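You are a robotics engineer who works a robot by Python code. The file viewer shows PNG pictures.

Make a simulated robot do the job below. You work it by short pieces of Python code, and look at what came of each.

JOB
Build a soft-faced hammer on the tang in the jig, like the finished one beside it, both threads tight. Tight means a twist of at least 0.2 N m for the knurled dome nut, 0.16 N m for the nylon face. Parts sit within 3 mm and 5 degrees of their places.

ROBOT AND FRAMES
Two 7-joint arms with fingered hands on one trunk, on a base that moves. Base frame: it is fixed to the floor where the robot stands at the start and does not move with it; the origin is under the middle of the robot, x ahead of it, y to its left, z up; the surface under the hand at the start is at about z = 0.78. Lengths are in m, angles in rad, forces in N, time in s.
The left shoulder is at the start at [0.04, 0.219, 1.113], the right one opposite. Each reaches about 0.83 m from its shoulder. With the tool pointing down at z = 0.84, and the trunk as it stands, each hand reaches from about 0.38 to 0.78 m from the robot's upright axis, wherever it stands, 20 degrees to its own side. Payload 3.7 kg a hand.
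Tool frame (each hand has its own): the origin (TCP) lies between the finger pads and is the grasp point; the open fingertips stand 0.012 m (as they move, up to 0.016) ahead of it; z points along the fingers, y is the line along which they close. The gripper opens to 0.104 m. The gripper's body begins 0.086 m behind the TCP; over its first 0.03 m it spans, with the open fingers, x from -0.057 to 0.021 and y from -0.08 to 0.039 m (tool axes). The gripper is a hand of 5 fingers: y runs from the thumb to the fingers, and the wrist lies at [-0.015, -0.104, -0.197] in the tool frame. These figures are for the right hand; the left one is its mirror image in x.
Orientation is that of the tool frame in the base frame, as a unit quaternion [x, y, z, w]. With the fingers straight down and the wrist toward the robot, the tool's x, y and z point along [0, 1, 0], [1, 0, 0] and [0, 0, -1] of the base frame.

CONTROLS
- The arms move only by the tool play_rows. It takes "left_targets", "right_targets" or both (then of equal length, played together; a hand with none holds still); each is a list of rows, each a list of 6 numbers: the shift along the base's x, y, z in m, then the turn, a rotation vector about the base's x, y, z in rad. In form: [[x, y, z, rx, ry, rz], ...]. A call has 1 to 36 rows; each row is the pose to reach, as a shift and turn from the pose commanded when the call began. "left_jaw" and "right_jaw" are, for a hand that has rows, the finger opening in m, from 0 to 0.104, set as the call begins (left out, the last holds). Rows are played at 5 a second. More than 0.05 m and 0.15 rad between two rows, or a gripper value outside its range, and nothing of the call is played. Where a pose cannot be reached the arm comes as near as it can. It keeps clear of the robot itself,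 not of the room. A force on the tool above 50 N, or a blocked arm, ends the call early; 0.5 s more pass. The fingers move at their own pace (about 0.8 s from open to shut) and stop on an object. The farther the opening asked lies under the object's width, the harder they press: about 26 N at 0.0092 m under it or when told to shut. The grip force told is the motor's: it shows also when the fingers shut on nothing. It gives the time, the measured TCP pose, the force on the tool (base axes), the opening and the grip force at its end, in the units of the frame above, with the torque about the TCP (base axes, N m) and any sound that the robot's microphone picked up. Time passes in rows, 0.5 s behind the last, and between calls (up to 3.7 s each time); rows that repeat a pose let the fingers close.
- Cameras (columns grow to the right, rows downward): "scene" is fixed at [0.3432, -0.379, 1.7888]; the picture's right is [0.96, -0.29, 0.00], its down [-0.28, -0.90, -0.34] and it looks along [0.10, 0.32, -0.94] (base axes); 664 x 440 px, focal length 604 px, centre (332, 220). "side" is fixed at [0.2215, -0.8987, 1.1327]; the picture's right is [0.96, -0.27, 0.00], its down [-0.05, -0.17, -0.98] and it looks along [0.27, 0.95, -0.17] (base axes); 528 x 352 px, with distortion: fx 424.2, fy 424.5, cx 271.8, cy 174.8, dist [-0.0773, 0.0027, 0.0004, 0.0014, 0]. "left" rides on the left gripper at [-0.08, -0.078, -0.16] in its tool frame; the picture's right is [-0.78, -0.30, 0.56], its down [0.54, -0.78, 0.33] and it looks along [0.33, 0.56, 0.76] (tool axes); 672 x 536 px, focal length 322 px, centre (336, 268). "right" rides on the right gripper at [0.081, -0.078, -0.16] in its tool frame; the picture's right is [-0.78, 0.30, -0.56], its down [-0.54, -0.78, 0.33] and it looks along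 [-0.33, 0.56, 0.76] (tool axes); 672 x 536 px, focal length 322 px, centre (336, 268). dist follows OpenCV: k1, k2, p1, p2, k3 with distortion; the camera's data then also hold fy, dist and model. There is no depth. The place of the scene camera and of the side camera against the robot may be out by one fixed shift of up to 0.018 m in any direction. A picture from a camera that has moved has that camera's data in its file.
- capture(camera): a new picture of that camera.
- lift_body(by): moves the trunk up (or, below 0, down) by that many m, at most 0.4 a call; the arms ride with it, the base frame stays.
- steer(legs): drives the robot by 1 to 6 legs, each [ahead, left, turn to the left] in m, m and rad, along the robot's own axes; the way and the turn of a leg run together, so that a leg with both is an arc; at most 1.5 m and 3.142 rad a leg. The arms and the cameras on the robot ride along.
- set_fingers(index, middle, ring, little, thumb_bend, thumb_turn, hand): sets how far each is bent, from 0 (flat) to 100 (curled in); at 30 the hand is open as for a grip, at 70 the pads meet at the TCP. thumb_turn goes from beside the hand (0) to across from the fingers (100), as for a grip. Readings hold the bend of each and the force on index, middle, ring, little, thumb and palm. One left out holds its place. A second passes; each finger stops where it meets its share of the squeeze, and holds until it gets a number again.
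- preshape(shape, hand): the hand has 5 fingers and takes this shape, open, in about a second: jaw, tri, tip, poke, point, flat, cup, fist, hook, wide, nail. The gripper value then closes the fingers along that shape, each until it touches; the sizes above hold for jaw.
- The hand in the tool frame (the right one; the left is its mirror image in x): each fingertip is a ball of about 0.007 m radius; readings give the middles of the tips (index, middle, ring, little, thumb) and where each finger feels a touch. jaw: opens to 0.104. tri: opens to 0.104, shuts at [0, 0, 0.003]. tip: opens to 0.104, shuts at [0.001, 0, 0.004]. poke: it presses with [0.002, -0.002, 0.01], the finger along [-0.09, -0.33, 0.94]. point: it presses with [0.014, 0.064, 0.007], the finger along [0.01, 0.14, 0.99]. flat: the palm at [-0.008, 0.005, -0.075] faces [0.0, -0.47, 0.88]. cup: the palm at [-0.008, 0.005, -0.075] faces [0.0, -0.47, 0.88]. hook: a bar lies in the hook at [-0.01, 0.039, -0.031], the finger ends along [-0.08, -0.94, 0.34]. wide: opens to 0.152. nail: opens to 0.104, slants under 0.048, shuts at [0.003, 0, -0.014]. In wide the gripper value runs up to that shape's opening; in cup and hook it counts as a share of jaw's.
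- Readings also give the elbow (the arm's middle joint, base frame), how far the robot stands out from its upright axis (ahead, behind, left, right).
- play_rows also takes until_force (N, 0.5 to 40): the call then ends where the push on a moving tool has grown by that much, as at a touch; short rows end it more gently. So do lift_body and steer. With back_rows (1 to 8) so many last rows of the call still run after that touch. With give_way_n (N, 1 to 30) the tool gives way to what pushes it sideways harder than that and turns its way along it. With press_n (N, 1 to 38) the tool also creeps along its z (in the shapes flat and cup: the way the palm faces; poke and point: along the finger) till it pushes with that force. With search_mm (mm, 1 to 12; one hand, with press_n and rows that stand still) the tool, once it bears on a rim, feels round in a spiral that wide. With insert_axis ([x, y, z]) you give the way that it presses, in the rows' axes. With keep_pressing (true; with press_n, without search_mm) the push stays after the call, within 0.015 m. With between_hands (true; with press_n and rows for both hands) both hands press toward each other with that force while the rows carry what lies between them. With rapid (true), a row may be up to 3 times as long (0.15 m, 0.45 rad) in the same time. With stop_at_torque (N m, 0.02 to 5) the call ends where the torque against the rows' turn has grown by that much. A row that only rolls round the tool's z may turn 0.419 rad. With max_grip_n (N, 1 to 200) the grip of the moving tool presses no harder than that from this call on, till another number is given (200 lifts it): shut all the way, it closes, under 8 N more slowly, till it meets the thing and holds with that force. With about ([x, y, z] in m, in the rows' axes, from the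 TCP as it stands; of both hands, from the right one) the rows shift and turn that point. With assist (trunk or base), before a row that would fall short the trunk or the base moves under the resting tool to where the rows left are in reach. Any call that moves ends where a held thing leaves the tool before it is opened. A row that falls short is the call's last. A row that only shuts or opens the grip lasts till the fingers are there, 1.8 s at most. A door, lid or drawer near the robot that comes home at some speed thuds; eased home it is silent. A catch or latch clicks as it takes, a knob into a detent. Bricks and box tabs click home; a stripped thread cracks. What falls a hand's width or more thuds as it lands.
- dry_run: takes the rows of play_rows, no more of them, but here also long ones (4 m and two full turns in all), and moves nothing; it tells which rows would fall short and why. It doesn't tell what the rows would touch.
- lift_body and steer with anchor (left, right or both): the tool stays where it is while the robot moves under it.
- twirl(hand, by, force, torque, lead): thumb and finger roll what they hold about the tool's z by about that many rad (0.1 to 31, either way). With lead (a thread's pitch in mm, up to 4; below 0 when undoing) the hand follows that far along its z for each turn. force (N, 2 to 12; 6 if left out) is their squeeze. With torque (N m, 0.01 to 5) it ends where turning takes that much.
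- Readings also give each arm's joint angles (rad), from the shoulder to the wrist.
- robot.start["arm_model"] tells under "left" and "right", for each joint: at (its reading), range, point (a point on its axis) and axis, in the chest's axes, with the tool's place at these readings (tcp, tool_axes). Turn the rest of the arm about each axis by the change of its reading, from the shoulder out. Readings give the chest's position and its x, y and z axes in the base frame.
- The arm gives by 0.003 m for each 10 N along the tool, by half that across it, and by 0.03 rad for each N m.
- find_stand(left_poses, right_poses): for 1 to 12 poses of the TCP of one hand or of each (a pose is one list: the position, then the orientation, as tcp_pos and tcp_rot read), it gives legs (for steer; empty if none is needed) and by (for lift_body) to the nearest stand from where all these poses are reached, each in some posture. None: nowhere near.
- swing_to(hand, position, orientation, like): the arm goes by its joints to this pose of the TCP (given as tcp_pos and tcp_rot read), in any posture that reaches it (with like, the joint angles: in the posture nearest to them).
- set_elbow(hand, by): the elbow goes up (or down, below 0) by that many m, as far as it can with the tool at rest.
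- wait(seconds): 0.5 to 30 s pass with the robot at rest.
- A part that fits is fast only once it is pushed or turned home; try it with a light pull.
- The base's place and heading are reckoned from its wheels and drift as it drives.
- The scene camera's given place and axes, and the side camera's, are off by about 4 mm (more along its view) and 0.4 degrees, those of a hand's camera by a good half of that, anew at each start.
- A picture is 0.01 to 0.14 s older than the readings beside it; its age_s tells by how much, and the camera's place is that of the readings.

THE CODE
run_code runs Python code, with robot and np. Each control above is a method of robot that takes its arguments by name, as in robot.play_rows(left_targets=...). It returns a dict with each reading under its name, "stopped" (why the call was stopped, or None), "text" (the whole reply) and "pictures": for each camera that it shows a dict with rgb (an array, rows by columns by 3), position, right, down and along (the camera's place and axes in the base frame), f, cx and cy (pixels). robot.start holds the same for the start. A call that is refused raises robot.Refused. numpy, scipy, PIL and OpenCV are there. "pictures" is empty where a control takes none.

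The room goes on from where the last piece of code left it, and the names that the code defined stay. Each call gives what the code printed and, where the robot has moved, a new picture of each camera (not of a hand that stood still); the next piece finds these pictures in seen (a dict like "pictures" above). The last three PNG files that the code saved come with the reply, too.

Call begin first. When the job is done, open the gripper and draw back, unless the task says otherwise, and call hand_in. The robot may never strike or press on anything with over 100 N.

Request:
begin()

```text
The code runs in /workdir/runs/start0.
clock: 0.0
left_tcp_pos: [0.4256, 0.0277, 1.1864]
left_tcp_rot: [0.706, 0.708, 0.0, -0.001]
left_contact_force: [0.6, -0.7, -0.9]
left_ft_torque: [0.04, -0.02, 0.01]
left_finger_gap: 0.1035
left_grip_force: 0.0
left_shape: jaw
left_bend: [30.0, 30.0, 30.0, 30.0, 30.0, 97.0]
left_finger forces: [0.0, 0.1, 0.1, 0.1, 0.1, 0.0]
left_fingertips: [[-0.0062, 0.0591, 0.0028], [0.0108, 0.0587, 0.004], [0.0277, 0.0604, -0.0007], [0.0438, 0.0566, -0.0189], [0.0004, -0.0593, 0.0017]]
left_joint angles: [2.115, 0.368, -1.288, 1.726, 1.513, -1.827, 1.339]
left_elbow: [0.2967, 0.3137, 1.2727]
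right_tcp_pos: [0.3613, -0.335, 1.085]
right_tcp_rot: [0.708, 0.706, 0.001, -0.001]
right_contact_force: [-0.1, 0.4, 1.1]
right_ft_torque: [-0.01, 0.0, 0.01]
right_finger_gap: 0.1038
right_grip_force: 0.2
right_shape: jaw
right_bend: [30.0, 30.0, 30.0, 30.0, 30.0, 97.0]
right_finger forces: [0.0, 0.0, 0.0, 0.0, 0.0, 0.0]
right_fingertips: [[0.0059, 0.0582, 0.0026], [-0.0115, 0.0589, 0.0043], [-0.0282, 0.0594, -0.0004], [-0.0426, 0.057, -0.0184], [-0.0003, -0.0596, 0.0022]]
right_joint angles: [0.08, 1.737, 0.515, 2.238, -1.496, 1.44, -2.395]
right_elbow: [0.053, -0.5275, 1.1732]
trunk travel left (down, up): [-0.35, 0.121]
robot x, y, heading: [-0.0008, 0.0002, 0.002]
stands out: [0.502, 0.374, 0.379, 0.604]
chest position: [0.0009, -0.0019, 1.1119]
chest axes: [[1.0, 0.0, -0.0009], [0.0, 1.0, 0.0015], [0.0009, -0.0015, 1.0]]
at 0 s; pictures: scene, right, left, side
```

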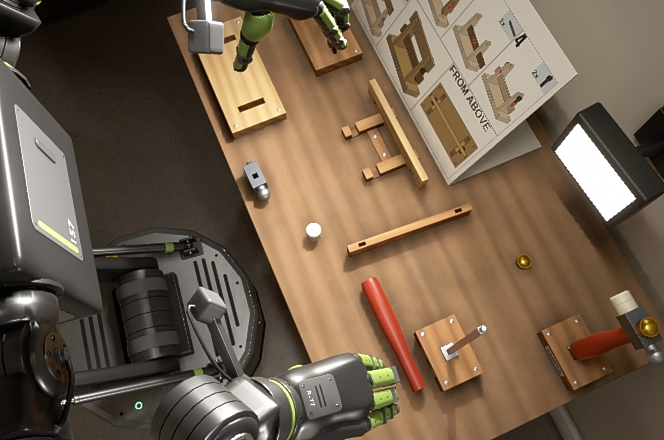

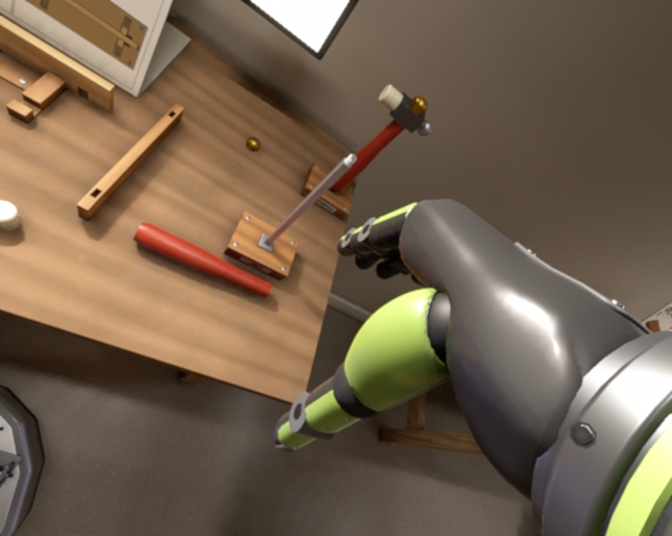

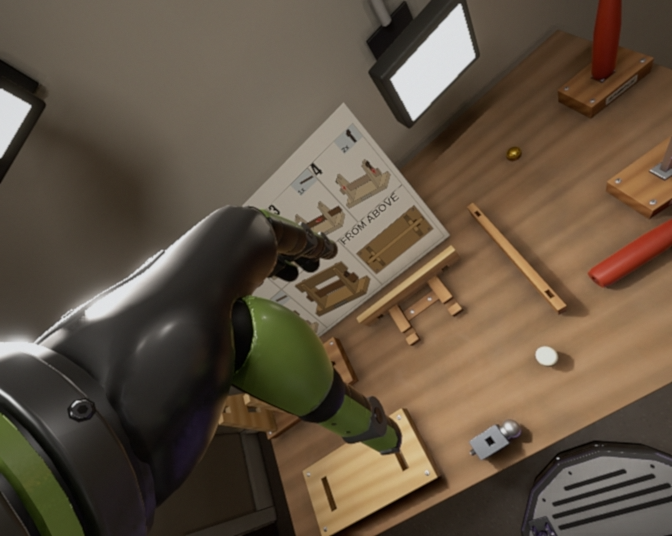

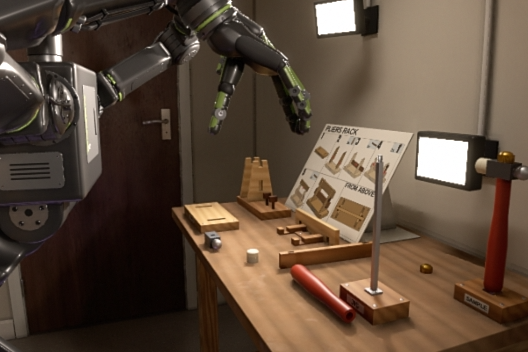

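```python
from PIL import Image
import cv2, os, json
S=robot.start
print(S.keys())
for k,p in S['pictures'].items():
    print(k,{a:(b if a!='rgb' else b.shape) for a,b in p.items()})
print(S['arm_model'])
def crop(p,box,s,name):
    im=Image.fromarray(p['rgb'] if isinstance(p,dict) else p).crop(box)
    im=im.resize((int(im.width*s),int(im.height*s)),Image.BICUBIC); im.save(name)
P=S['pictures']
crop(P['scene'],(340,230,664,440),4,'a.png')
crop(P['side'],(270,130,528,352),4,'b.png')
crop(P['right'],(110,60,450,320),4,'c.png')
```

```text
dict_keys(['stopped', 'text', 'clock', 'left_tcp_pos', 'left_tcp_rot', 'left_contact_force', 'left_ft_torque', 'left_finger_gap', 'left_grip_force', 'left_shape', 'left_bend', 'left_finger forces', 'left_fingertips', 'left_joint angles', 'left_elbow', 'right_tcp_pos', 'right_tcp_rot', 'right_contact_force', 'right_ft_torque', 'right_finger_gap', 'right_grip_force', 'right_shape', 'right_bend', 'right_finger forces', 'right_fingertips', 'right_joint angles', 'right_elbow', 'trunk travel left (down, up)', 'robot x, y, heading', 'stands out', 'chest position', 'chest axes', 'pictures', 'arm_model'])
scene {'position': array([ 0.3432, -0.379 ,  1.7888]), 'right': array([ 0.9557, -0.2945,  0.    ]), 'down': array([-0.2773, -0.8998, -0.3368]), 'along': array([ 0.0992,  0.3219, -0.9416]), 'f': 604.4, 'cx': 332.0, 'cy': 220.0, 'age_s': 0.099, 'rgb': (440, 664, 3)}
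right {'position': array([ 0.2842, -0.2546,  1.2435]), 'right': array([ 0.2963, -0.7773,  0.555 ]), 'down': array([-0.7782, -0.5334, -0.3317]), 'along': array([ 0.5539, -0.3336, -0.7628]), 'f': 322.5, 'cx': 336.0, 'cy': 268.0, 'age_s': 0.084, 'rgb': (536, 672, 3)}
left {'position': array([ 0.3485, -0.0532,  1.3462]), 'right': array([-0.2962, -0.777 , -0.5554]), 'down': array([-0.7783,  0.5335, -0.3313]), 'along': array([ 0.5538,  0.3341, -0.7627]), 'f': 322.5, 'cx': 336.0, 'cy': 268.0, 'age_s': 0.102, 'rgb': (536, 672, 3)}
side {'position': array([ 0.2215, -0.8987,  1.1327]), 'right': array([ 0.9627, -0.2705,  0.    ]), 'down': array([-0.0469, -0.1669, -0.9849]), 'along': array([ 0.2664,  0.9481, -0.1734]), 'f': 424.2, 'cx': 271.8, 'cy': 174.8, 'fy': 424.5, 'dist': array([-0.0773,  0.0027,  0.0004,  0.0014,  0.    ]), 'model': 'radial', 'age_s': 0.11, 'rgb': (352, 528, 3)}
{'left': {'at': [2.11464, 0.36896, -1.2884, 1.727, 1.5132, -1.82684, 1.33919], 'range': [[-1.15192, 2.96706], [-0.40143, 2.56563], [-2.56563, 2.56563], [0.03491, 2.51327], [-2.86234, 2.86234], [-2.00713, 2.00713], [-3.00197, 3.00197]], 'point': [[0.039, 0.1523, 0.0004], [0.039, 0.2208, 0.0003], [0.1149, 0.2552, 0.0462], [0.2951, 0.3175, 0.1618], [0.3137, 0.2338, 0.2044], [0.3189, 0.0465, 0.2719], [0.352, 0.0464, 0.228]], 'axis': [[0.0, -1.0, 0.0015], [-0.5182, 0.0013, 0.8553], [-0.7977, -0.3613, -0.4827], [0.5836, -0.261, -0.769], [-0.0259, 0.9405, -0.3389], [-0.7767, -0.2324, -0.5855], [-0.6023, 0.0017, 0.7983]], 'slides': [False, False, False, False, False, False, False], 'tcp': [0.4235, 0.031, 0.0747], 'tool_axes': [[-0.0014, 1.0, -0.0031], [1.0, 0.0014, 0.0006], [0.0006, -0.0031, -1.0]]}, 'right': {'at': [0.08011, 1.73643, 0.51487, 2.23664, -1.49645, 1.44059, -2.39407], 'range': [[-1.15192, 2.96706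], [-0.40143, 2.56563], [-2.56563, 2.56563], [0.03491, 2.51327], [-2.86234, 2.86234], [-2.00713, 2.00713], [-3.00197, 3.00197]], 'point': [[0.039, -0.1489, 0.0008], [0.039, -0.2175, 0.001], [0.0377, -0.3113, 0.0167], [0.0513, -0.5286, 0.0646], [0.1231, -0.48, 0.1053], [0.2544, -0.3459, 0.1718], [0.2876, -0.346, 0.1279]], 'axis': [[0.0, -1.0, 0.0015], [-0.9967, -0.0001, -0.081], [-0.0134, -0.9861, 0.1658], [-0.5603, 0.1447, 0.8155], [0.6595, 0.6737, 0.3336], [-0.5413, 0.7335, -0.411], [0.6027, -0.0023, -0.7979]], 'slides': [False, False, False, False, False, False, False], 'tcp': [0.3591, -0.3314, -0.0254], 'tool_axes': [[0.0015, 1.0, -0.0017], [1.0, -0.0015, 0.0012], [0.0012, -0.0017, -1.0]]}}
at 0 s; pictures: a.png, b.png, c.png
```

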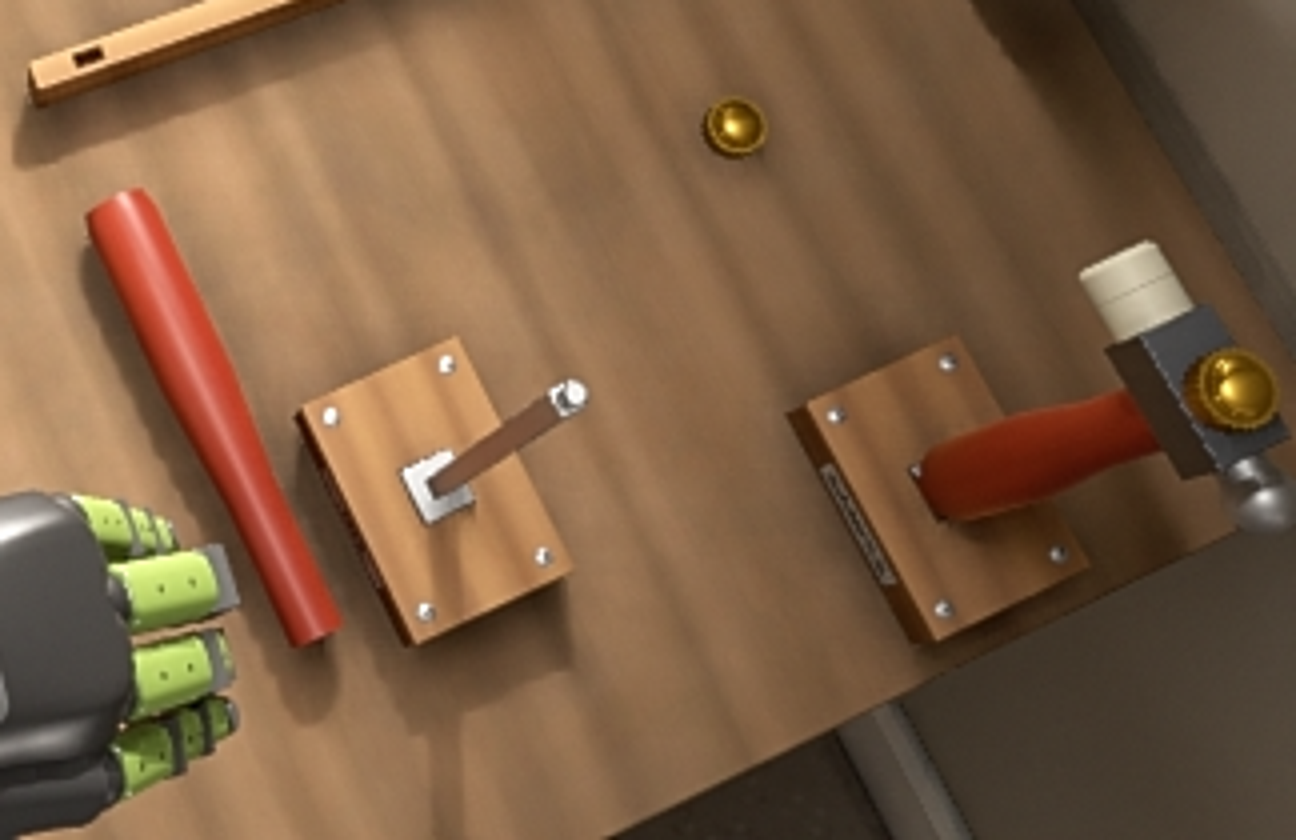

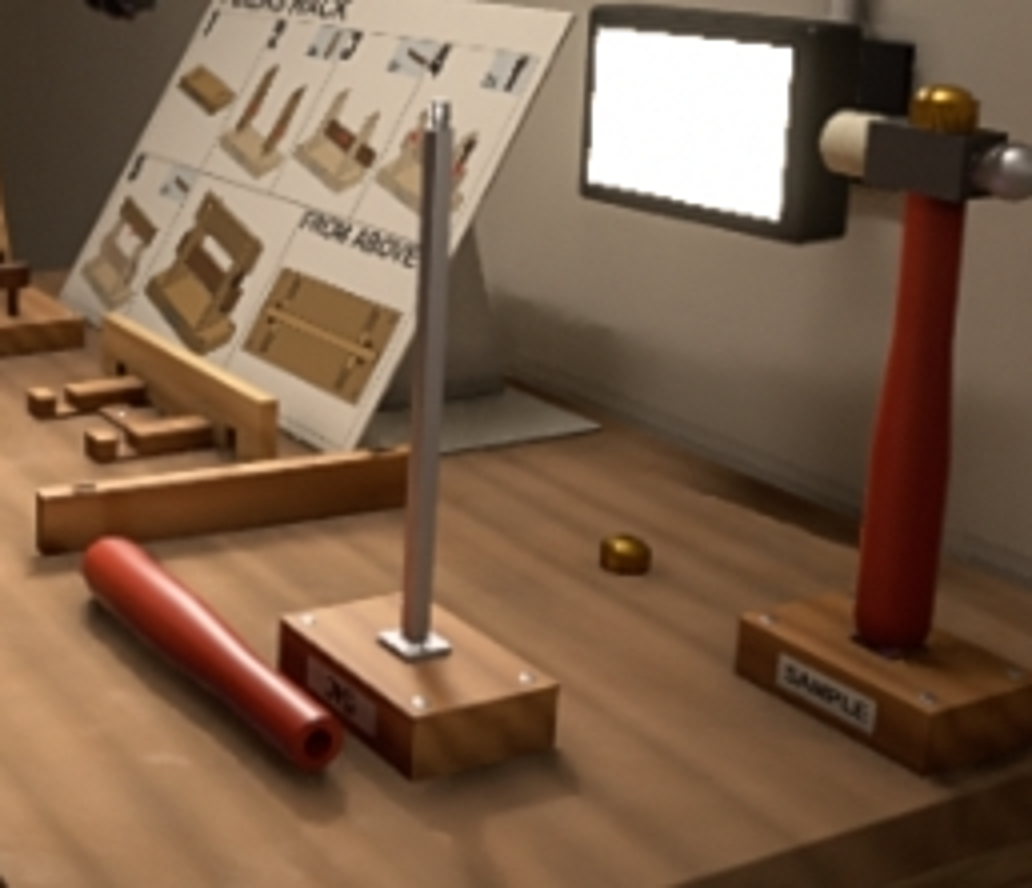

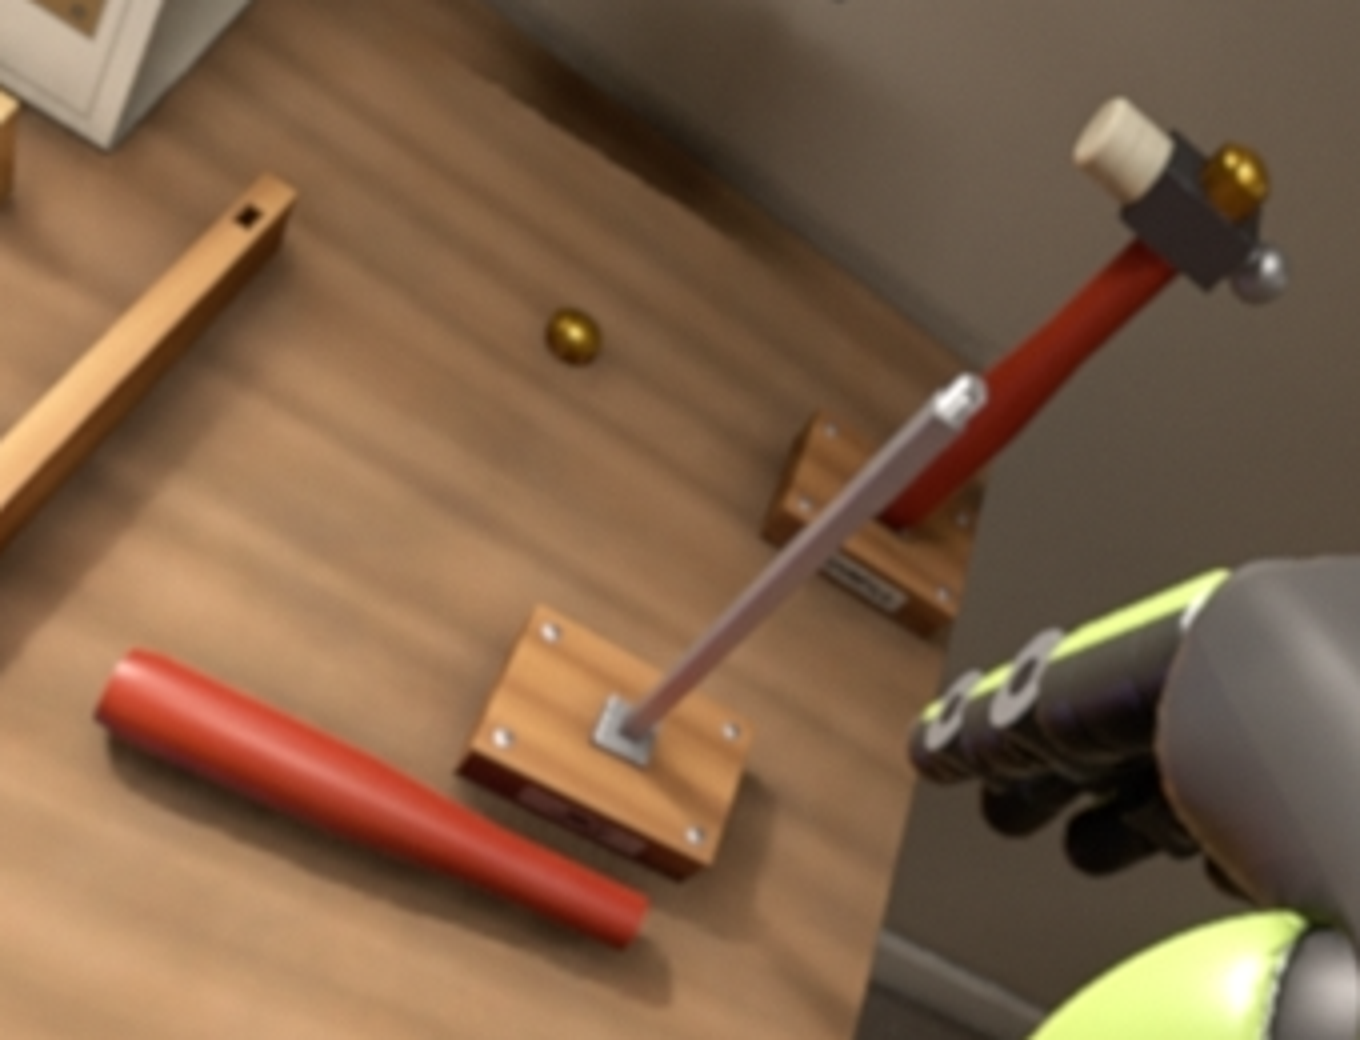

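```python
crop(P['scene'],(220,140,340,260),8,'a.png')
crop(P['side'],(190,215,280,280),10,'b.png')
crop(P['left'],(450,330,580,475),7,'c.png')
def ray(p,u,v):
    fx=p['f']; fy=p.get('fy',fx)
    if 'dist' in p:
        K=np.array([[fx,0,p['cx']],[0,fy,p['cy']],[0,0,1]])
        x,y=cv2.undistortPoints(np.array([[[u,v]]],float),K,np.array(p['dist']))[0,0]
    else: x,y=(u-p['cx'])/fx,(v-p['cy'])/fy
    d=x*np.array(p['right'])+y*np.array(p['down'])+np.array(p['along'])
    return np.array(p['position']),d/np.linalg.norm(d)
def proj(p,X):
    d=np.array(X,float)-p['position']; z=d@p['along']; x=d@p['right']/z; y=d@p['down']/z
    if 'dist' in p:
        k1,k2,p1,p2,k3=p['dist']; r2=x*x+y*y; s=1+k1*r2+k2*r2*r2
        x,y=x*s+2*p1*x*y+p2*(r2+2*x*x), y*s+p1*(r2+2*y*y)+2*p2*x*y
    return np.array([x*p['f']+p['cx'],y*p.get('fy',p['f'])+p['cy']])
def tri(obs):
    A=np.zeros((3,3));b=np.zeros(3);R=[ray(*o) for o in obs]
    for o,d in R:
        M=np.eye(3)-np.outer(d,d);A+=M;b+=M@o
    X=np.linalg.solve(A,b)
    return X,[round(float(np.linalg.norm(np.cross(X-o,d)))*1000,1) for o,d in R]
def onz(p,u,v,z):
    o,d=ray(p,u,v); return o+d*(z-o[2])/d[2]
np.set_printoptions(precision=4,suppress=True,linewidth=160)
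sc,ri,le,si=P['scene'],P['right'],P['left'],P['side']
print('nut',tri([(sc,523.7,261.7),(ri,253.3,144),(le,513.5,153.5),(si,426.2,268.5)]))
print('nut hands',tri([(ri,253.3,144),(le,513.5,153.5)]))
print('tangtop',tri([(sc,482.5,329),(ri,351.5,157.5),(si,380,155.5)]))
print('tangbase',tri([(sc,449.5,352),(ri,267,242.5),(si,373.7,290),(le,662,170)]))
print('face',tri([(sc,313.5,230),(le,546,355),(si,252,251)]))
print('head',tri([(sc,254.5,175),(le,490,441),(si,212,234)]))
print('handle thick',tri([(sc,368.5,283),(ri,139,233),(le,594,277),(si,297,270)]))
print('handle thin',tri([(sc,419,388),(ri,268.5,290.5),(si,350,315)]))
print('sample nut',tri([(sc,648,327),(ri,419.5,103),(si,506,154)]))
```

```text
nut (array([ 0.734 , -0.2132,  0.7991]), [5.2, 4.1, 3.2, 3.3])
nut hands (array([ 0.7306, -0.2149,  0.799 ]), [1.8, 1.8])
tangtop (array([ 0.5567, -0.3158,  1.0452]), [1.0, 4.0, 4.4])
tangbase (array([ 0.5578, -0.3155,  0.8232]), [1.8, 2.1, 2.8, 0.5])
face (array([ 0.4123, -0.0611,  0.8193]), [5.8, 4.6, 2.1])
head (array([0.3438, 0.0612, 0.8247]), [8.5, 6.9, 2.3])
handle thick (array([ 0.4738, -0.1719,  0.8116]), [4.1, 4.3, 4.4, 2.1])
handle thin (array([ 0.4964, -0.3537,  0.8081]), [3.2, 1.6, 3.0])
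sample nut (array([ 0.75  , -0.3731,  1.0466]), [0.8, 6.0, 5.6])
at 0 s; pictures: a.png, b.png, c.png
```

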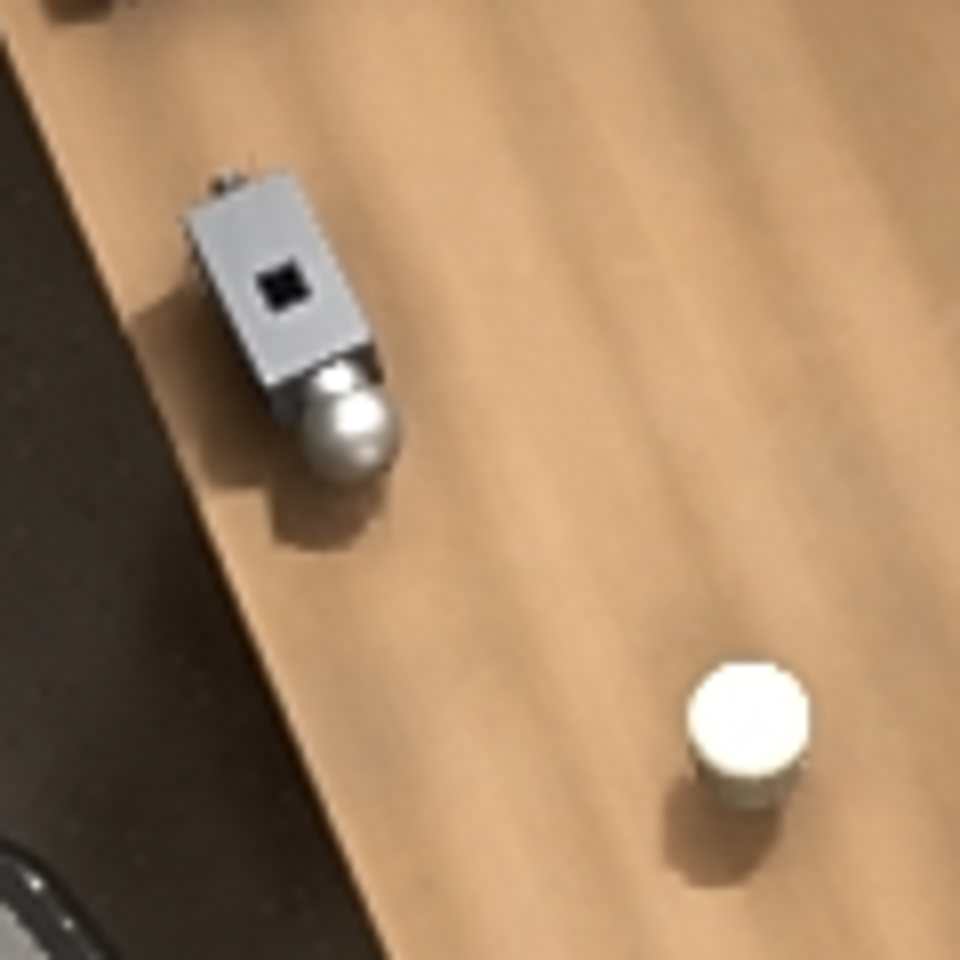

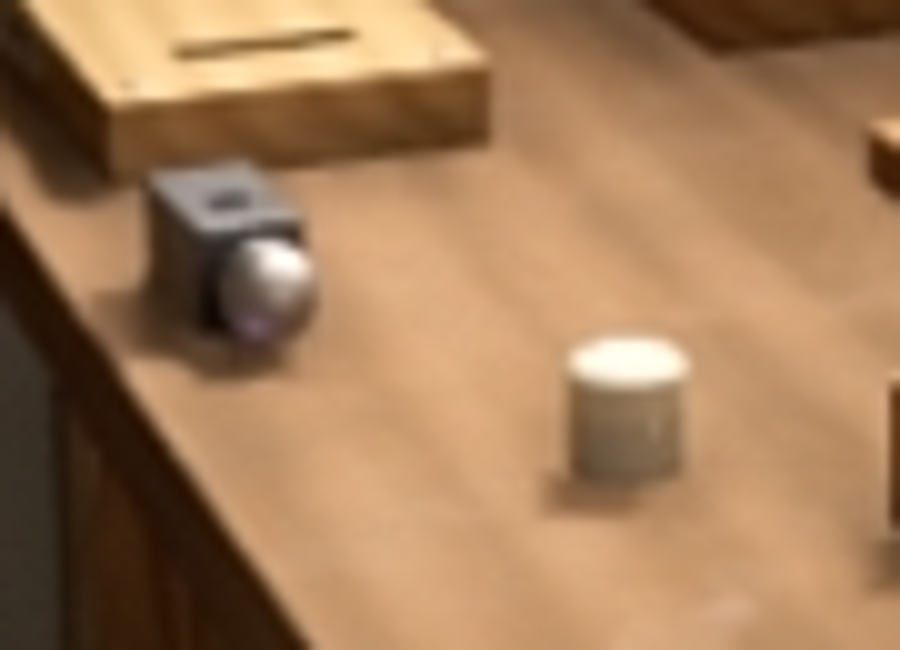

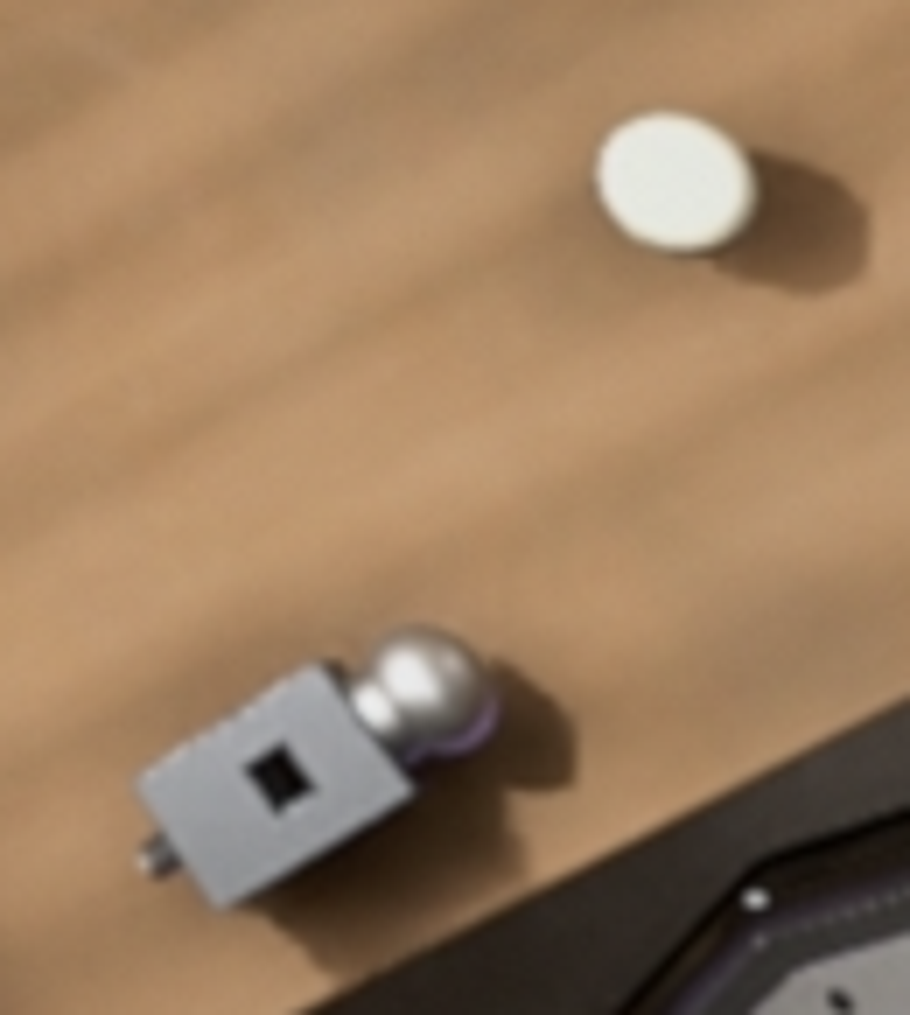

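```python
from scipy.spatial.transform import Rotation as Rot
import pickle
ST={'r':S}
LOG=[]
def upd(r,show=False):
    ST['r']=r
    if show: print(r['text'])
    return r
def pose(h):
    r=ST['r']; return np.array(r[h+'_tcp_pos'],float),Rot.from_quat(r[h+'_tcp_rot']).as_matrix()
def Rz(a): return Rot.from_euler('z',a,degrees=True).as_matrix()
def Ry(a): return Rot.from_euler('y',a,degrees=True).as_matrix()
def Rx(a): return Rot.from_euler('x',a,degrees=True).as_matrix()
RD=np.array([[0,1,0],[1,0,0],[0,0,-1.]]).T
def Q(R): return Rot.from_matrix(R).as_quat().tolist()
def mkrows(h,wps,v=0.03,w=0.1,start=None):
    p0,R0=start if start is not None else pose(h); rows=[]; pa,Ra=p0,R0
    for pb,Rb in wps:
        pb=np.array(pb,float); Rb=Ra if Rb is None else Rb
        rv=Rot.from_matrix(Rb@Ra.T).as_rotvec()
        n=max(1,int(np.ceil(max(np.linalg.norm(pb-pa)/v,np.linalg.norm(rv)/w))))
        for i in range(1,n+1):
            t=i/n; R=Rot.from_rotvec(rv*t).as_matrix()@Ra
            rows.append(list(pa+(pb-pa)*t-p0)+list(Rot.from_matrix(R@R0.T).as_rotvec()))
        pa,Ra=pb,Rb
    return [[float(x) for x in r] for r in rows]
def dry(h,wps):
    rows=mkrows(h,wps,v=10,w=1.5)
    r=robot.dry_run(**{h+'_targets':rows}); return r['text']
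def brief(h,r=None):
    r=r or ST['r']
    print(h,'stop:',r['stopped'],'| p',np.array(r[h+'_tcp_pos']),'F',r[h+'_contact_force'],'T',r[h+'_ft_torque'],'gap',r[h+'_finger_gap'],'grip',r[h+'_grip_force'],'ff',r[h+'_finger forces'],'elb',r[h+'_elbow'],'q',r[h+'_joint angles'])
    print('   ',r['text'].strip().split('\n')[-1])
def move(h,wps,v=0.03,w=0.1,hold=0,jaw=None,quiet=False,**kw):
    rows=mkrows(h,wps,v,w); rows+= [rows[-1]]*hold
    assert len(rows)<=36,len(rows)
    a={h+'_targets':rows}
    if jaw is not None: a[h+'_jaw']=jaw
    r=upd(robot.play_rows(**a,**kw))
    if not quiet:
        brief(h)
        Rb=[x[1] for x in wps if x[1] is not None]
        p,R=pose(h)
        print('    err mm',(p-np.array(wps[-1][0]))*1000,'deg',np.degrees(Rot.from_matrix(R@Rb[-1].T).as_rotvec()) if Rb else '')
    return r
print(dry('right',[([0.40,-0.40,1.10],Rz(45)@RD),([0.46,-0.45,0.95],Rz(90)@RD)]))
print(dry('left',[([0.42,-0.05,1.05],RD),([0.485,-0.25,0.95],Rz(7)@RD),([0.485,-0.25,0.80],Rz(7)@RD)]))
print(dry('left',[([0.42,0.05,1.05],RD),([0.344,0.06,0.9],Rz(7)@RD),([0.344,0.06,0.80],Rz(7)@RD)]))
print(dry('right',[([0.5,-0.2,1.12],RD),([0.732,-0.214,0.95],RD),([0.732,-0.214,0.79],RD)]))
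```

```text
right hand would fall short: row 1, 2 (row 1: joint 7 at its end (1 is at the shoulder); short by 0.04 m and 0.401 rad; another posture of the arm reaches the last pose; with assist the robot looks for a place from which the rows are in reach)
right fingertips at the last pose, as now bent (base frame): [[0.453, -0.39, 0.948], [0.47, -0.389, 0.947], [0.487, -0.389, 0.951], [0.502, -0.391, 0.97], [0.459, -0.507, 0.949]]
left hand would fall short: row 2, 3 (row 2: joint 2 at its end (1 is at the shoulder); short by 0.033 m and 0.017 rad; no clear posture reaches the last pose from here; it does with the base 0.0 m ahead and -0.1 to the left; it does with the tool turned by [-0.262, -0.035, 0.0] rad about the base axes; with assist the robot looks for a place from which the rows are in reach)
left fingertips at the last pose, as now bent (base frame): [[0.542, -0.248, 0.797], [0.541, -0.231, 0.796], [0.54, -0.214, 0.8], [0.535, -0.199, 0.819], [0.425, -0.256, 0.798]]
every row is in reach
left fingertips at the last pose, as now bent (base frame): [[0.401, 0.062, 0.797], [0.4, 0.079, 0.796], [0.399, 0.096, 0.8], [0.394, 0.111, 0.819], [0.284, 0.054, 0.798]]
right hand would fall short: row 2, 3 (row 2: joint 1, 2 at its end (1 is at the shoulder); short by 0.101 m and 0.0 rad; another posture of the arm reaches the last pose; with assist the robot looks for a place from which the rows are in reach)
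right fingertips at the last pose, as now bent (base frame): [[0.789, -0.206, 0.788], [0.79, -0.223, 0.787], [0.79, -0.24, 0.791], [0.788, -0.255, 0.81], [0.672, -0.213, 0.789]]
at 0 s; pictures: scene, side
```

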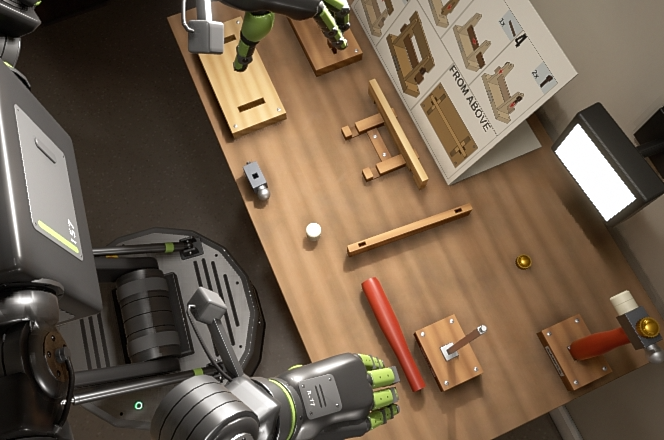

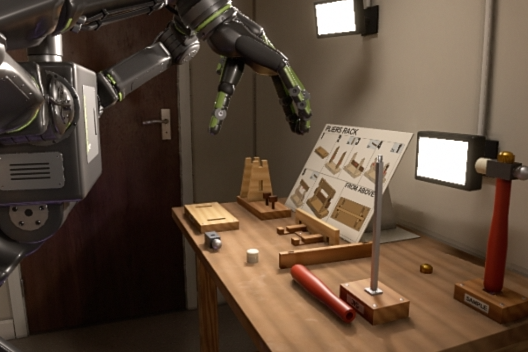

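```python
from scipy.optimize import least_squares
AM=S['arm_model']
def rotm(a,t):
    a=np.array(a,float);a/=np.linalg.norm(a);K=np.array([[0,-a[2],a[1]],[a[2],0,-a[0]],[-a[1],a[0],0]])
    return np.eye(3)+np.sin(t)*K+(1-np.cos(t))*K@K
def chest():
    r=ST['r']; return np.array(r['chest position']),np.array(r['chest axes']).T
def fk(h,q,ch=None,full=False):
    m=AM[h]; cp,cR=ch if ch is not None else chest()
    R=cR.copy(); t=cp.copy(); pts=[];axs=[]
    for i in range(7):
        pt=np.array(m['point'][i]); pts.append(R@pt+t); axs.append(R@np.array(m['axis'][i]))
        Ri=rotm(m['axis'][i],q[i]-m['at'][i]); t=t+R@(pt-Ri@pt); R=R@Ri
    p=R@np.array(m['tcp'])+t; RR=R@np.array(m['tool_axes']).T
    return (p,RR,np.array(pts),np.array(axs)) if full else (p,RR)
def ik(h,p,R,q0,ch=None,it=80,marg=0.05):
    rg=np.array(AM[h]['range']); lo,hi=rg[:,0]+marg,rg[:,1]-marg; q=np.clip(np.array(q0,float),lo,hi)
    for k in range(it):
        pp,RR,pts,axs=fk(h,q,ch,True)
        e=np.r_[p-pp,0.3*Rot.from_matrix(R@RR.T).as_rotvec()]
        if np.linalg.norm(e)<2e-4: break
        J=np.vstack([np.cross(axs,pp-pts).T,0.3*axs.T])
        free=np.ones(7,bool)
        for _ in range(3):
            Jf=J*free; dq=Jf.T@np.linalg.solve(Jf@Jf.T+1e-3*np.eye(6),e)
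            bad=((q<=lo)&(dq<0))|((q>=hi)&(dq>0))
            if not (bad&free).any(): break
            free&=~bad
        s=min(1,0.4/max(1e-9,np.abs(dq).max())); q=np.clip(q+dq*s,lo,hi)
    return q,np.linalg.norm(e)
def margin(h,q):
    rg=np.array(AM[h]['range']); return np.minimum(q-rg[:,0],rg[:,1]-q).min()
rng=np.random.default_rng(0)
def ikall(h,p,R,ch=None,n=24):
    rg=np.array(AM[h]['range']); out=[]
    for i in range(n):
        q,e=ik(h,np.array(p,float),R,rng.uniform(rg[:,0],rg[:,1]),ch,it=50)
        if e<1e-3: out.append((margin(h,q),q,fk(h,q,ch,True)[2][3]))
    out.sort(key=lambda x:-x[0]); return out
def show(h,p,R,ch=None,k=3,n=24):
    o=ikall(h,p,R,ch,n)
    print(h,np.array(p),len(o))
    for m,q,e in o[:k]: print('    m %.2f'%m,np.round(q,2),'elb',np.round(e,2))
RU=np.array([[0,0,-1],[1,0,0],[0,-1,0.]]).T   # tool x down, z to the right
for dy,dz in [(0,0),(-0.2,0)]:
    ch=(np.array([0,dy,1.112+dz]),np.eye(3)); print('== base',dy,dz)
    show('left',[0.485,-0.25,0.80],Rz(7)@RD,ch)
    show('left',[0.557,-0.316,1.15],Rz(20)@RU,ch)
    show('left',[0.557,-0.316,0.91],Rz(20)@RU,ch)
    show('left',[0.344,0.061,0.80],Rz(7)@RD,ch)
    show('left',[0.557,-0.316,1.02],Rz(7)@RD,ch)
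    show('right',[0.344,0.061,0.80],Rz(7)@RD,ch)
    show('right',[0.557,-0.316,1.02],Rz(7)@RD,ch)
    show('right',[0.732,-0.214,0.79],Rz(7)@RD,ch)
    show('left',[0.552,-0.275,1.015],Rz(7)@RU,ch)
```

```text
== base 0 0
left [ 0.485 -0.25   0.8  ] 0
left [ 0.557 -0.316  1.15 ] 7
    m 0.13 [ 1.43 -0.28 -1.32  1.21 -0.05 -0.89  2.85] elb [0.34 0.12 1.07]
    m 0.08 [ 1.8  -0.27 -1.78  1.21  0.16 -0.87 -2.93] elb [0.33 0.12 1.18]
    m 0.05 [ 1.23 -0.35 -1.07  1.21 -0.17 -0.87  2.57] elb [0.32 0.1  1.02]
left [ 0.557 -0.316  0.91 ] 6
    m 0.08 [ 0.99 -0.32 -1.52  0.9   2.37  0.69  0.25] elb [0.29 0.1  0.95]
    m 0.05 [ 1.21 -0.35 -1.92  0.9  -0.5  -0.83 -2.63] elb [0.31 0.09 1.  ]
    m 0.05 [ 0.82 -0.35 -1.23  0.9   2.18  0.56  0.05] elb [0.26 0.09 0.92]
left [0.344 0.061 0.8  ] 14
    m 0.19 [ 1.33  0.45 -1.84  2.33 -2.56  1.76 -1.11] elb [0.32 0.34 1.04]
    m 0.19 [-0.03 -0.14 -0.61  2.33 -0.54 -1.81  0.41] elb [0.05 0.17 0.8 ]
    m 0.18 [-0.07 -0.2  -0.58  2.33  2.56  1.76 -2.8 ] elb [0.04 0.15 0.8 ]
left [ 0.557 -0.316  1.02 ] 0
right [0.344 0.061 0.8  ] 10
    m 0.43 [ 1.59  0.04 -2.01  2.08  0.78 -1.48  2.11] elb [ 0.36 -0.21  1.11]
    m 0.43 [ 1.49  0.08 -1.92  2.08 -2.43  1.56 -1.13] elb [ 0.35 -0.22  1.08]
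    m 0.43 [ 1.6   0.04 -2.01  2.08 -2.37  1.48 -1.03] elb [ 0.36 -0.21  1.11]
right [ 0.557 -0.316  1.02 ] 15
    m 0.35 [ 1.89  1.06 -1.67  1.63 -1.7   1.16 -2.65] elb [ 0.2  -0.48  1.17]
    m 0.32 [ 1.59  1.05 -1.26  1.63 -1.82  1.32 -2.68] elb [ 0.21 -0.48  1.12]
    m 0.23 [-0.63  2.33  0.51  1.63  1.9  -0.69  0.43] elb [ 0.19 -0.44  1.29]
right [ 0.732 -0.214  0.79 ] 14
    m 0.39 [ 1.33  0.24 -1.4   0.42  1.33 -0.76  0.08] elb [ 0.34 -0.27  1.04]
    m 0.39 [ 1.42  0.23 -1.85  0.42  1.74 -0.66  0.09] elb [ 0.35 -0.27  1.06]
    m 0.39 [ 1.16 -0.01  0.24  0.42 -0.07 -0.95 -0.26] elb [ 0.34 -0.22  1.01]
left [ 0.552 -0.275  1.015] 9
    m 0.29 [ 1.61 -0.11 -2.01  1.31 -0.4  -0.69 -2.46] elb [0.35 0.17 1.12]
    m 0.21 [ 1.74 -0.19 -2.2   1.31 -0.37 -0.76 -2.23] elb [0.35 0.15 1.15]
    m 0.15 [ 1.09 -0.06 -1.31  1.31 -0.29 -0.48  2.85] elb [0.32 0.18 0.97]
== base -0.2 0
left [ 0.485 -0.25   0.8  ] 8
    m 0.25 [ 0.7  -0.05 -0.94  1.63 -0.02 -1.76  1.04] elb [ 0.25 -0.01  0.88]
    m 0.13 [ 1.97 -0.22 -2.43  1.63  1.23 -0.88  2.17] elb [ 0.33 -0.06  1.22]
    m 0.08 [ 1.    0.1  -1.3   1.63 -2.79  1.7  -1.75] elb [0.31 0.03 0.95]
left [ 0.557 -0.316  1.15 ] 6
    m 0.59 [ 1.05  0.19 -0.89  1.85  0.12 -0.95  2.32] elb [0.32 0.06 0.97]
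    m 0.39 [ 0.87 -0.01 -0.65  1.85  0.13 -0.99  1.98] elb [0.29 0.01 0.92]
    m 0.28 [ 0.79 -0.12 -0.54  1.85  0.12 -1.01  1.8 ] elb [ 0.27 -0.03  0.9 ]
left [ 0.557 -0.316  0.91 ] 13
    m 0.37 [ 1.29  0.29 -1.94  1.6   2.49  0.93  0.54] elb [0.33 0.09 1.02]
    m 0.35 [ 0.33 -0.05 -0.58  1.6   0.04 -0.33  1.67] elb [ 0.16 -0.01  0.82]
    m 0.23 [ 0.26 -0.17 -0.44  1.6   0.31 -0.36  1.25] elb [ 0.14 -0.04  0.82]
left [0.344 0.061 0.8  ] 0
left [ 0.557 -0.316  1.02 ] 6
    m 0.26 [ 1.85 -0.14 -1.62  1.1  -1.91  1.48 -1.77] elb [ 0.34 -0.04  1.2 ]
    m 0.23 [ 1.62 -0.17 -1.25  1.1   0.83 -1.7   1.24] elb [ 0.35 -0.05  1.13]
    m 0.20 [ 1.54 -0.21 -1.12  1.1  -2.47  1.76 -1.97] elb [ 0.35 -0.06  1.11]
right [0.344 0.061 0.8  ] 0
right [ 0.557 -0.316  1.02 ] 9
    m 0.77 [ 1.91  0.63 -1.7   1.69 -1.83  1.24 -2.13] elb [ 0.29 -0.59  1.2 ]
    m 0.63 [ 2.08  0.59 -1.94  1.69  1.43 -1.08  1.04] elb [ 0.28 -0.58  1.24]
    m 0.58 [ 1.68  0.62 -1.38  1.69  1.17 -1.42  0.94] elb [ 0.31 -0.59  1.15]
right [ 0.732 -0.214  0.79 ] 0
left [ 0.552 -0.275  1.015] 22
    m 0.38 [ 0.98  0.51 -1.17  1.77  0.   -0.35  2.62] elb [0.28 0.16 0.96]
    m 0.36 [ 1.46  0.55 -1.79  1.77  2.51  0.51  0.54] elb [0.32 0.17 1.08]
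    m 0.28 [ 1.39  0.56 -1.7   1.77 -0.58 -0.48 -2.72] elb [0.31 0.17 1.06]
at 0 s; pictures: none, as the robot has not moved
```

```python
RP=np.array([[0,0,-1],[0,1,0],[1,0,0.]]).T   # tool x down, z ahead
print(np.linalg.det(RP))
show('right',[0.485,-0.26,0.80],Rz(7)@RD,k=10,n=40)
for yaw in (-20,0,20,40):
    print('yaw',yaw)
    show('right',[0.557,-0.316,1.16],Rz(yaw)@RP,k=5)
    show('right',[0.557,-0.316,0.92],Rz(yaw)@RP,k=5)
```

```text
1.0
right [ 0.485 -0.26   0.8  ] 24
    m 0.53 [ 0.86  1.08 -1.09  1.98  0.76 -1.08  0.83] elb [ 0.17 -0.49  1.01]
    m 0.53 [ 0.53  0.93 -0.64  1.98  0.69 -1.24  0.63] elb [ 0.16 -0.47  0.95]
    m 0.53 [ 0.55  0.94 -0.67  1.98  0.7  -1.23  0.64] elb [ 0.16 -0.47  0.95]
    m 0.53 [ 0.47  0.87 -0.54  1.98  0.67 -1.29  0.56] elb [ 0.15 -0.45  0.93]
    m 0.50 [ 1.18  1.12 -1.49  1.98 -2.36  0.96 -2.17] elb [ 0.18 -0.5   1.05]
    m 0.46 [ 0.29  0.44 -0.09  1.98  0.45 -1.55  0.15] elb [ 0.14 -0.35  0.84]
    m 0.43 [ 0.29  0.36 -0.03  1.98  0.4  -1.58  0.07] elb [ 0.14 -0.33  0.83]
    m 0.42 [ 0.54  0.93 -0.65  1.98 -2.45  1.23 -2.51] elb [ 0.16 -0.47  0.95]
    m 0.40 [ 0.5   0.9  -0.59  1.98 -2.46  1.26 -2.54] elb [ 0.15 -0.46  0.94]
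    m 0.37 [ 0.29  0.21  0.08  1.98  0.3  -1.64 -0.08] elb [ 0.15 -0.29  0.82]
yaw -20
right [ 0.557 -0.316  1.16 ] 17
    m 0.37 [ 0.76  1.2  -0.38  2.14 -2.41  0.67  2.28] elb [ 0.14 -0.51  1.04]
    m 0.37 [ 0.7   0.34  0.27  2.14  0.74 -1.34 -1.68] elb [ 0.25 -0.33  0.9 ]
    m 0.37 [ 0.62  0.9  -0.06  2.14 -2.33  0.9   1.94] elb [ 0.17 -0.47  0.96]
    m 0.37 [ 0.68  0.39  0.24  2.14  0.75 -1.3  -1.63] elb [ 0.24 -0.34  0.9 ]
    m 0.37 [ 0.64  1.01 -0.15  2.14  0.8  -0.82 -1.09] elb [ 0.16 -0.49  0.99]
right [ 0.557 -0.316  0.92 ] 17
    m 0.53 [ 0.29  1.16 -0.66  1.98 -0.87 -0.37  0.39] elb [ 0.09 -0.51  0.98]
    m 0.53 [ 0.29  1.16 -0.67  1.98 -0.88 -0.37  0.4 ] elb [ 0.09 -0.51  0.99]
    m 0.53 [ 0.    0.5   0.09  1.98  0.94 -0.44 -1.94] elb [ 0.06 -0.37  0.83]
    m 0.53 [ 0.12  1.04 -0.41  1.98 -0.61 -0.26  0.02] elb [ 0.08 -0.49  0.95]
    m 0.53 [ 0.07  0.95 -0.29  1.98 -0.28 -0.22 -0.37] elb [ 0.07 -0.47  0.92]
yaw 0
right [ 0.557 -0.316  1.16 ] 17
    m 0.59 [ 0.58  1.11 -0.07  1.92  1.69 -0.67 -1.85] elb [ 0.14 -0.5   1.  ]
    m 0.59 [ 1.34  1.45 -1.11  1.92 -0.85  0.28  0.92] elb [ 0.1  -0.53  1.11]
    m 0.59 [ 0.62  1.22 -0.2   1.92 -1.34  0.54  1.25] elb [ 0.12 -0.52  1.03]
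    m 0.59 [ 0.66  1.27 -0.27  1.92 -1.28  0.49  1.22] elb [ 0.12 -0.52  1.05]
    m 0.59 [ 1.92  1.46 -1.74  1.92 -0.61  0.24  0.72] elb [ 0.09 -0.53  1.13]
right [ 0.557 -0.316  0.92 ] 17
    m 0.74 [ 0.15  0.36  0.37  1.77 -1.58  1.01  0.54] elb [ 0.1  -0.34  0.82]
    m 0.74 [ 0.14  0.38  0.34  1.77 -1.56  0.98  0.54] elb [ 0.1  -0.34  0.83]
    m 0.74 [ 0.32  1.24 -0.66  1.77  0.36  0.33 -0.77] elb [ 0.09 -0.52  1.01]
    m 0.74 [ 0.6   1.31 -1.02  1.77  0.72  0.39 -1.06] elb [ 0.1  -0.52  1.04]
    m 0.74 [ 0.05  0.74  0.06  1.77 -1.18  0.6   0.44] elb [ 0.07 -0.43  0.88]
yaw 20
right [ 0.557 -0.316  1.16 ] 14
    m 0.92 [ 0.87  1.2  -0.43  1.59 -0.66  0.9   0.61] elb [ 0.14 -0.51  1.05]
    m 0.92 [ 1.06  1.3  -0.73  1.59 -0.46  0.84  0.48] elb [ 0.13 -0.52  1.08]
    m 0.69 [ 0.76  0.75  0.16  1.59  1.88 -1.31 -2.22] elb [ 0.21 -0.44  0.96]
    m 0.56 [-0.47  2.    0.3   1.59  0.56  0.87 -0.27] elb [ 0.12 -0.5   1.23]
    m 0.53 [-0.45  2.04  0.24  1.59  0.62  0.89 -0.31] elb [ 0.12 -0.5   1.24]
right [ 0.557 -0.316  0.92 ] 10
    m 0.74 [ 1.31  1.25 -1.83  1.44  0.43  0.91 -0.66] elb [ 0.15 -0.51  1.08]
    m 0.52 [ 1.47  1.23 -2.04  1.44  0.53  0.93 -0.73] elb [ 0.16 -0.51  1.09]
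    m 0.47 [ 1.51  1.22 -2.1   1.44  0.56  0.94 -0.75] elb [ 0.16 -0.51  1.09]
    m 0.28 [ 0.49  0.2   0.67  1.44 -1.68  1.73  0.37] elb [ 0.2  -0.29  0.85]
    m 0.23 [ 0.5   0.19  0.69  1.44  1.45 -1.74 -2.77] elb [ 0.2  -0.29  0.85]
yaw 40
right [ 0.557 -0.316  1.16 ] 10
    m 0.66 [ 1.66  1.16 -1.49  1.16 -0.07  1.35  0.17] elb [ 0.18 -0.5   1.13]
    m 0.65 [ 1.56  1.15 -1.32  1.16 -0.15  1.35  0.22] elb [ 0.19 -0.5   1.12]
    m 0.61 [ 1.96  1.14 -1.96  1.16  0.15  1.35  0.04] elb [ 0.18 -0.5   1.16]
    m 0.57 [ 1.17  1.03 -0.62  1.16 -0.53  1.43  0.44] elb [ 0.21 -0.48  1.06]
    m 0.43 [ 1.03  0.84 -0.17  1.16 -0.87  1.58  0.61] elb [ 0.23 -0.45  1.02]
right [ 0.557 -0.316  0.92 ] 9
    m 0.53 [ 0.77  0.94 -0.72  0.98 -0.44  1.47 -0.12] elb [ 0.19 -0.47  0.98]
    m 0.51 [ 0.72  0.9  -0.58  0.98 -0.54  1.5  -0.08] elb [ 0.19 -0.46  0.97]
    m 0.37 [ 0.62  0.72 -0.13  0.98 -0.91  1.64  0.08] elb [ 0.2  -0.43  0.93]
    m 0.31 [ 0.62  0.65  0.01  0.97 -1.04  1.7   0.12] elb [ 0.2  -0.41  0.92]
    m 0.28 [ 0.62  0.62  0.06  0.98 -1.09  1.72  0.13] elb [ 0.2  -0.41  0.91]
at 0 s; pictures: none, as the robot has not moved
```

```python
CAM={}
for h in ('left','right'):
    p,R=np.array(S[h+'_tcp_pos']),Rot.from_quat(S[h+'_tcp_rot']).as_matrix(); c=P[h]
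    CAM[h]=(R.T@(c['position']-p),R.T@np.array([c['right'],c['down'],c['along']]).T)
    print(h,CAM[h])
def camat(h,p,R):
    t,C=CAM[h]; C=R@C
    return dict(position=np.array(p)+R@t,right=C[:,0],down=C[:,1],along=C[:,2],f=322.5,cx=336.,cy=268.)
PIC={}
def snap(name,cams=('left','right','scene','side')):
    d={}
    for c in cams:
        r=robot.capture(camera=c); d[c]=r['pictures'][c]
    d['state']={k:v for k,v in ST['r'].items() if k!='pictures'}
    PIC[name]=d; return d
PIC['s0']=dict(P,state={k:v for k,v in S.items() if k!='pictures'})
wp=[([0.42,0.08,1.10],Rz(-40)@RD),([0.40,0.04,0.98],Rz(-80)@RD)]
print(dry('left',wp))
c=camat('left',*wp[-1]);print(c['position'])
for n,X in dict(head=[0.344,0.061,0.81],face=[0.412,-0.061,0.81],thick=[0.474,-0.172,0.8],top=[0.557,-0.316,1.04]).items(): print(n,proj(c,X))
```

```text
left (array([-0.0805, -0.0776, -0.1598]), array([[-0.7769,  0.5352,  0.3315],
       [-0.2976, -0.7763,  0.5558],
       [ 0.5547,  0.3332,  0.7624]]))
right (array([ 0.0806, -0.0773, -0.1583]), array([[-0.7749, -0.5365, -0.3342],
       [ 0.2985, -0.7767,  0.5548],
       [-0.5572,  0.3302,  0.7619]]))
every row is in reach
left fingertips at the last pose, as now bent (base frame): [[0.403, -0.017, 0.977], [0.42, -0.015, 0.976], [0.437, -0.013, 0.98], [0.451, -0.008, 0.999], [0.389, 0.099, 0.978]]
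[0.3073 0.1024 1.1398]
head [500.3962 367.6663]
face [397.4358 277.2991]
thick [342.2058 228.5956]
top [156.851   78.1877]
at 0 s; pictures: scene, side
```

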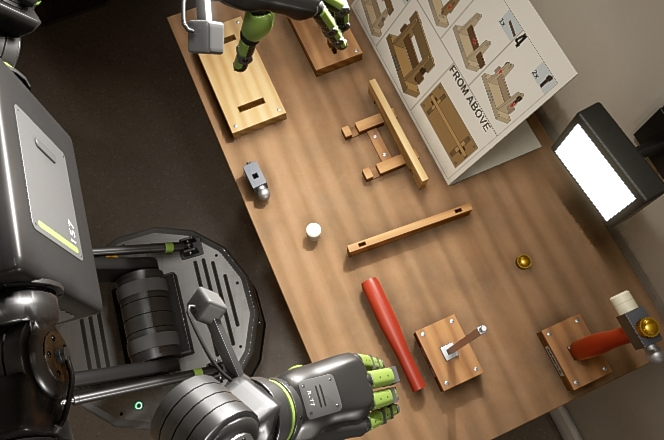

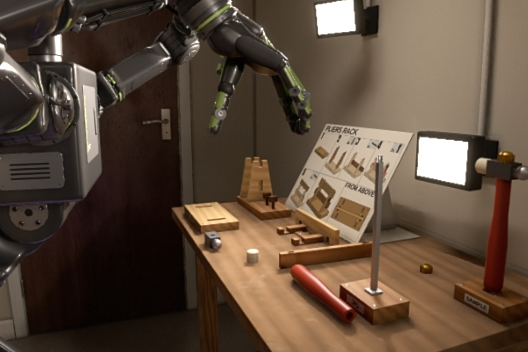

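```python
move('left',wp,hold=1)
d=snap('l1')
```

```text
left stop: None | p [0.3994 0.0403 0.9822] F [-0.4, -0.5, 0.6] T [-0.01, 0.0, 0.01] gap 0.1035 grip 0.0 ff [0.0, 0.0, 0.0, 0.0, 0.0, 0.1] elb [0.2914, 0.4074, 1.0989] q [1.487, 0.702, -1.241, 1.976, 1.702, -1.21, -0.126]
    chest axes: [[1.0, 0.0, -0.001], [0.0, 1.0, 0.001], [0.001, -0.001, 1.0]]
    err mm [-0.6  0.3  2.2] deg [0.0942 0.2383 0.2125]
at 4 s; pictures: scene, left, side
```

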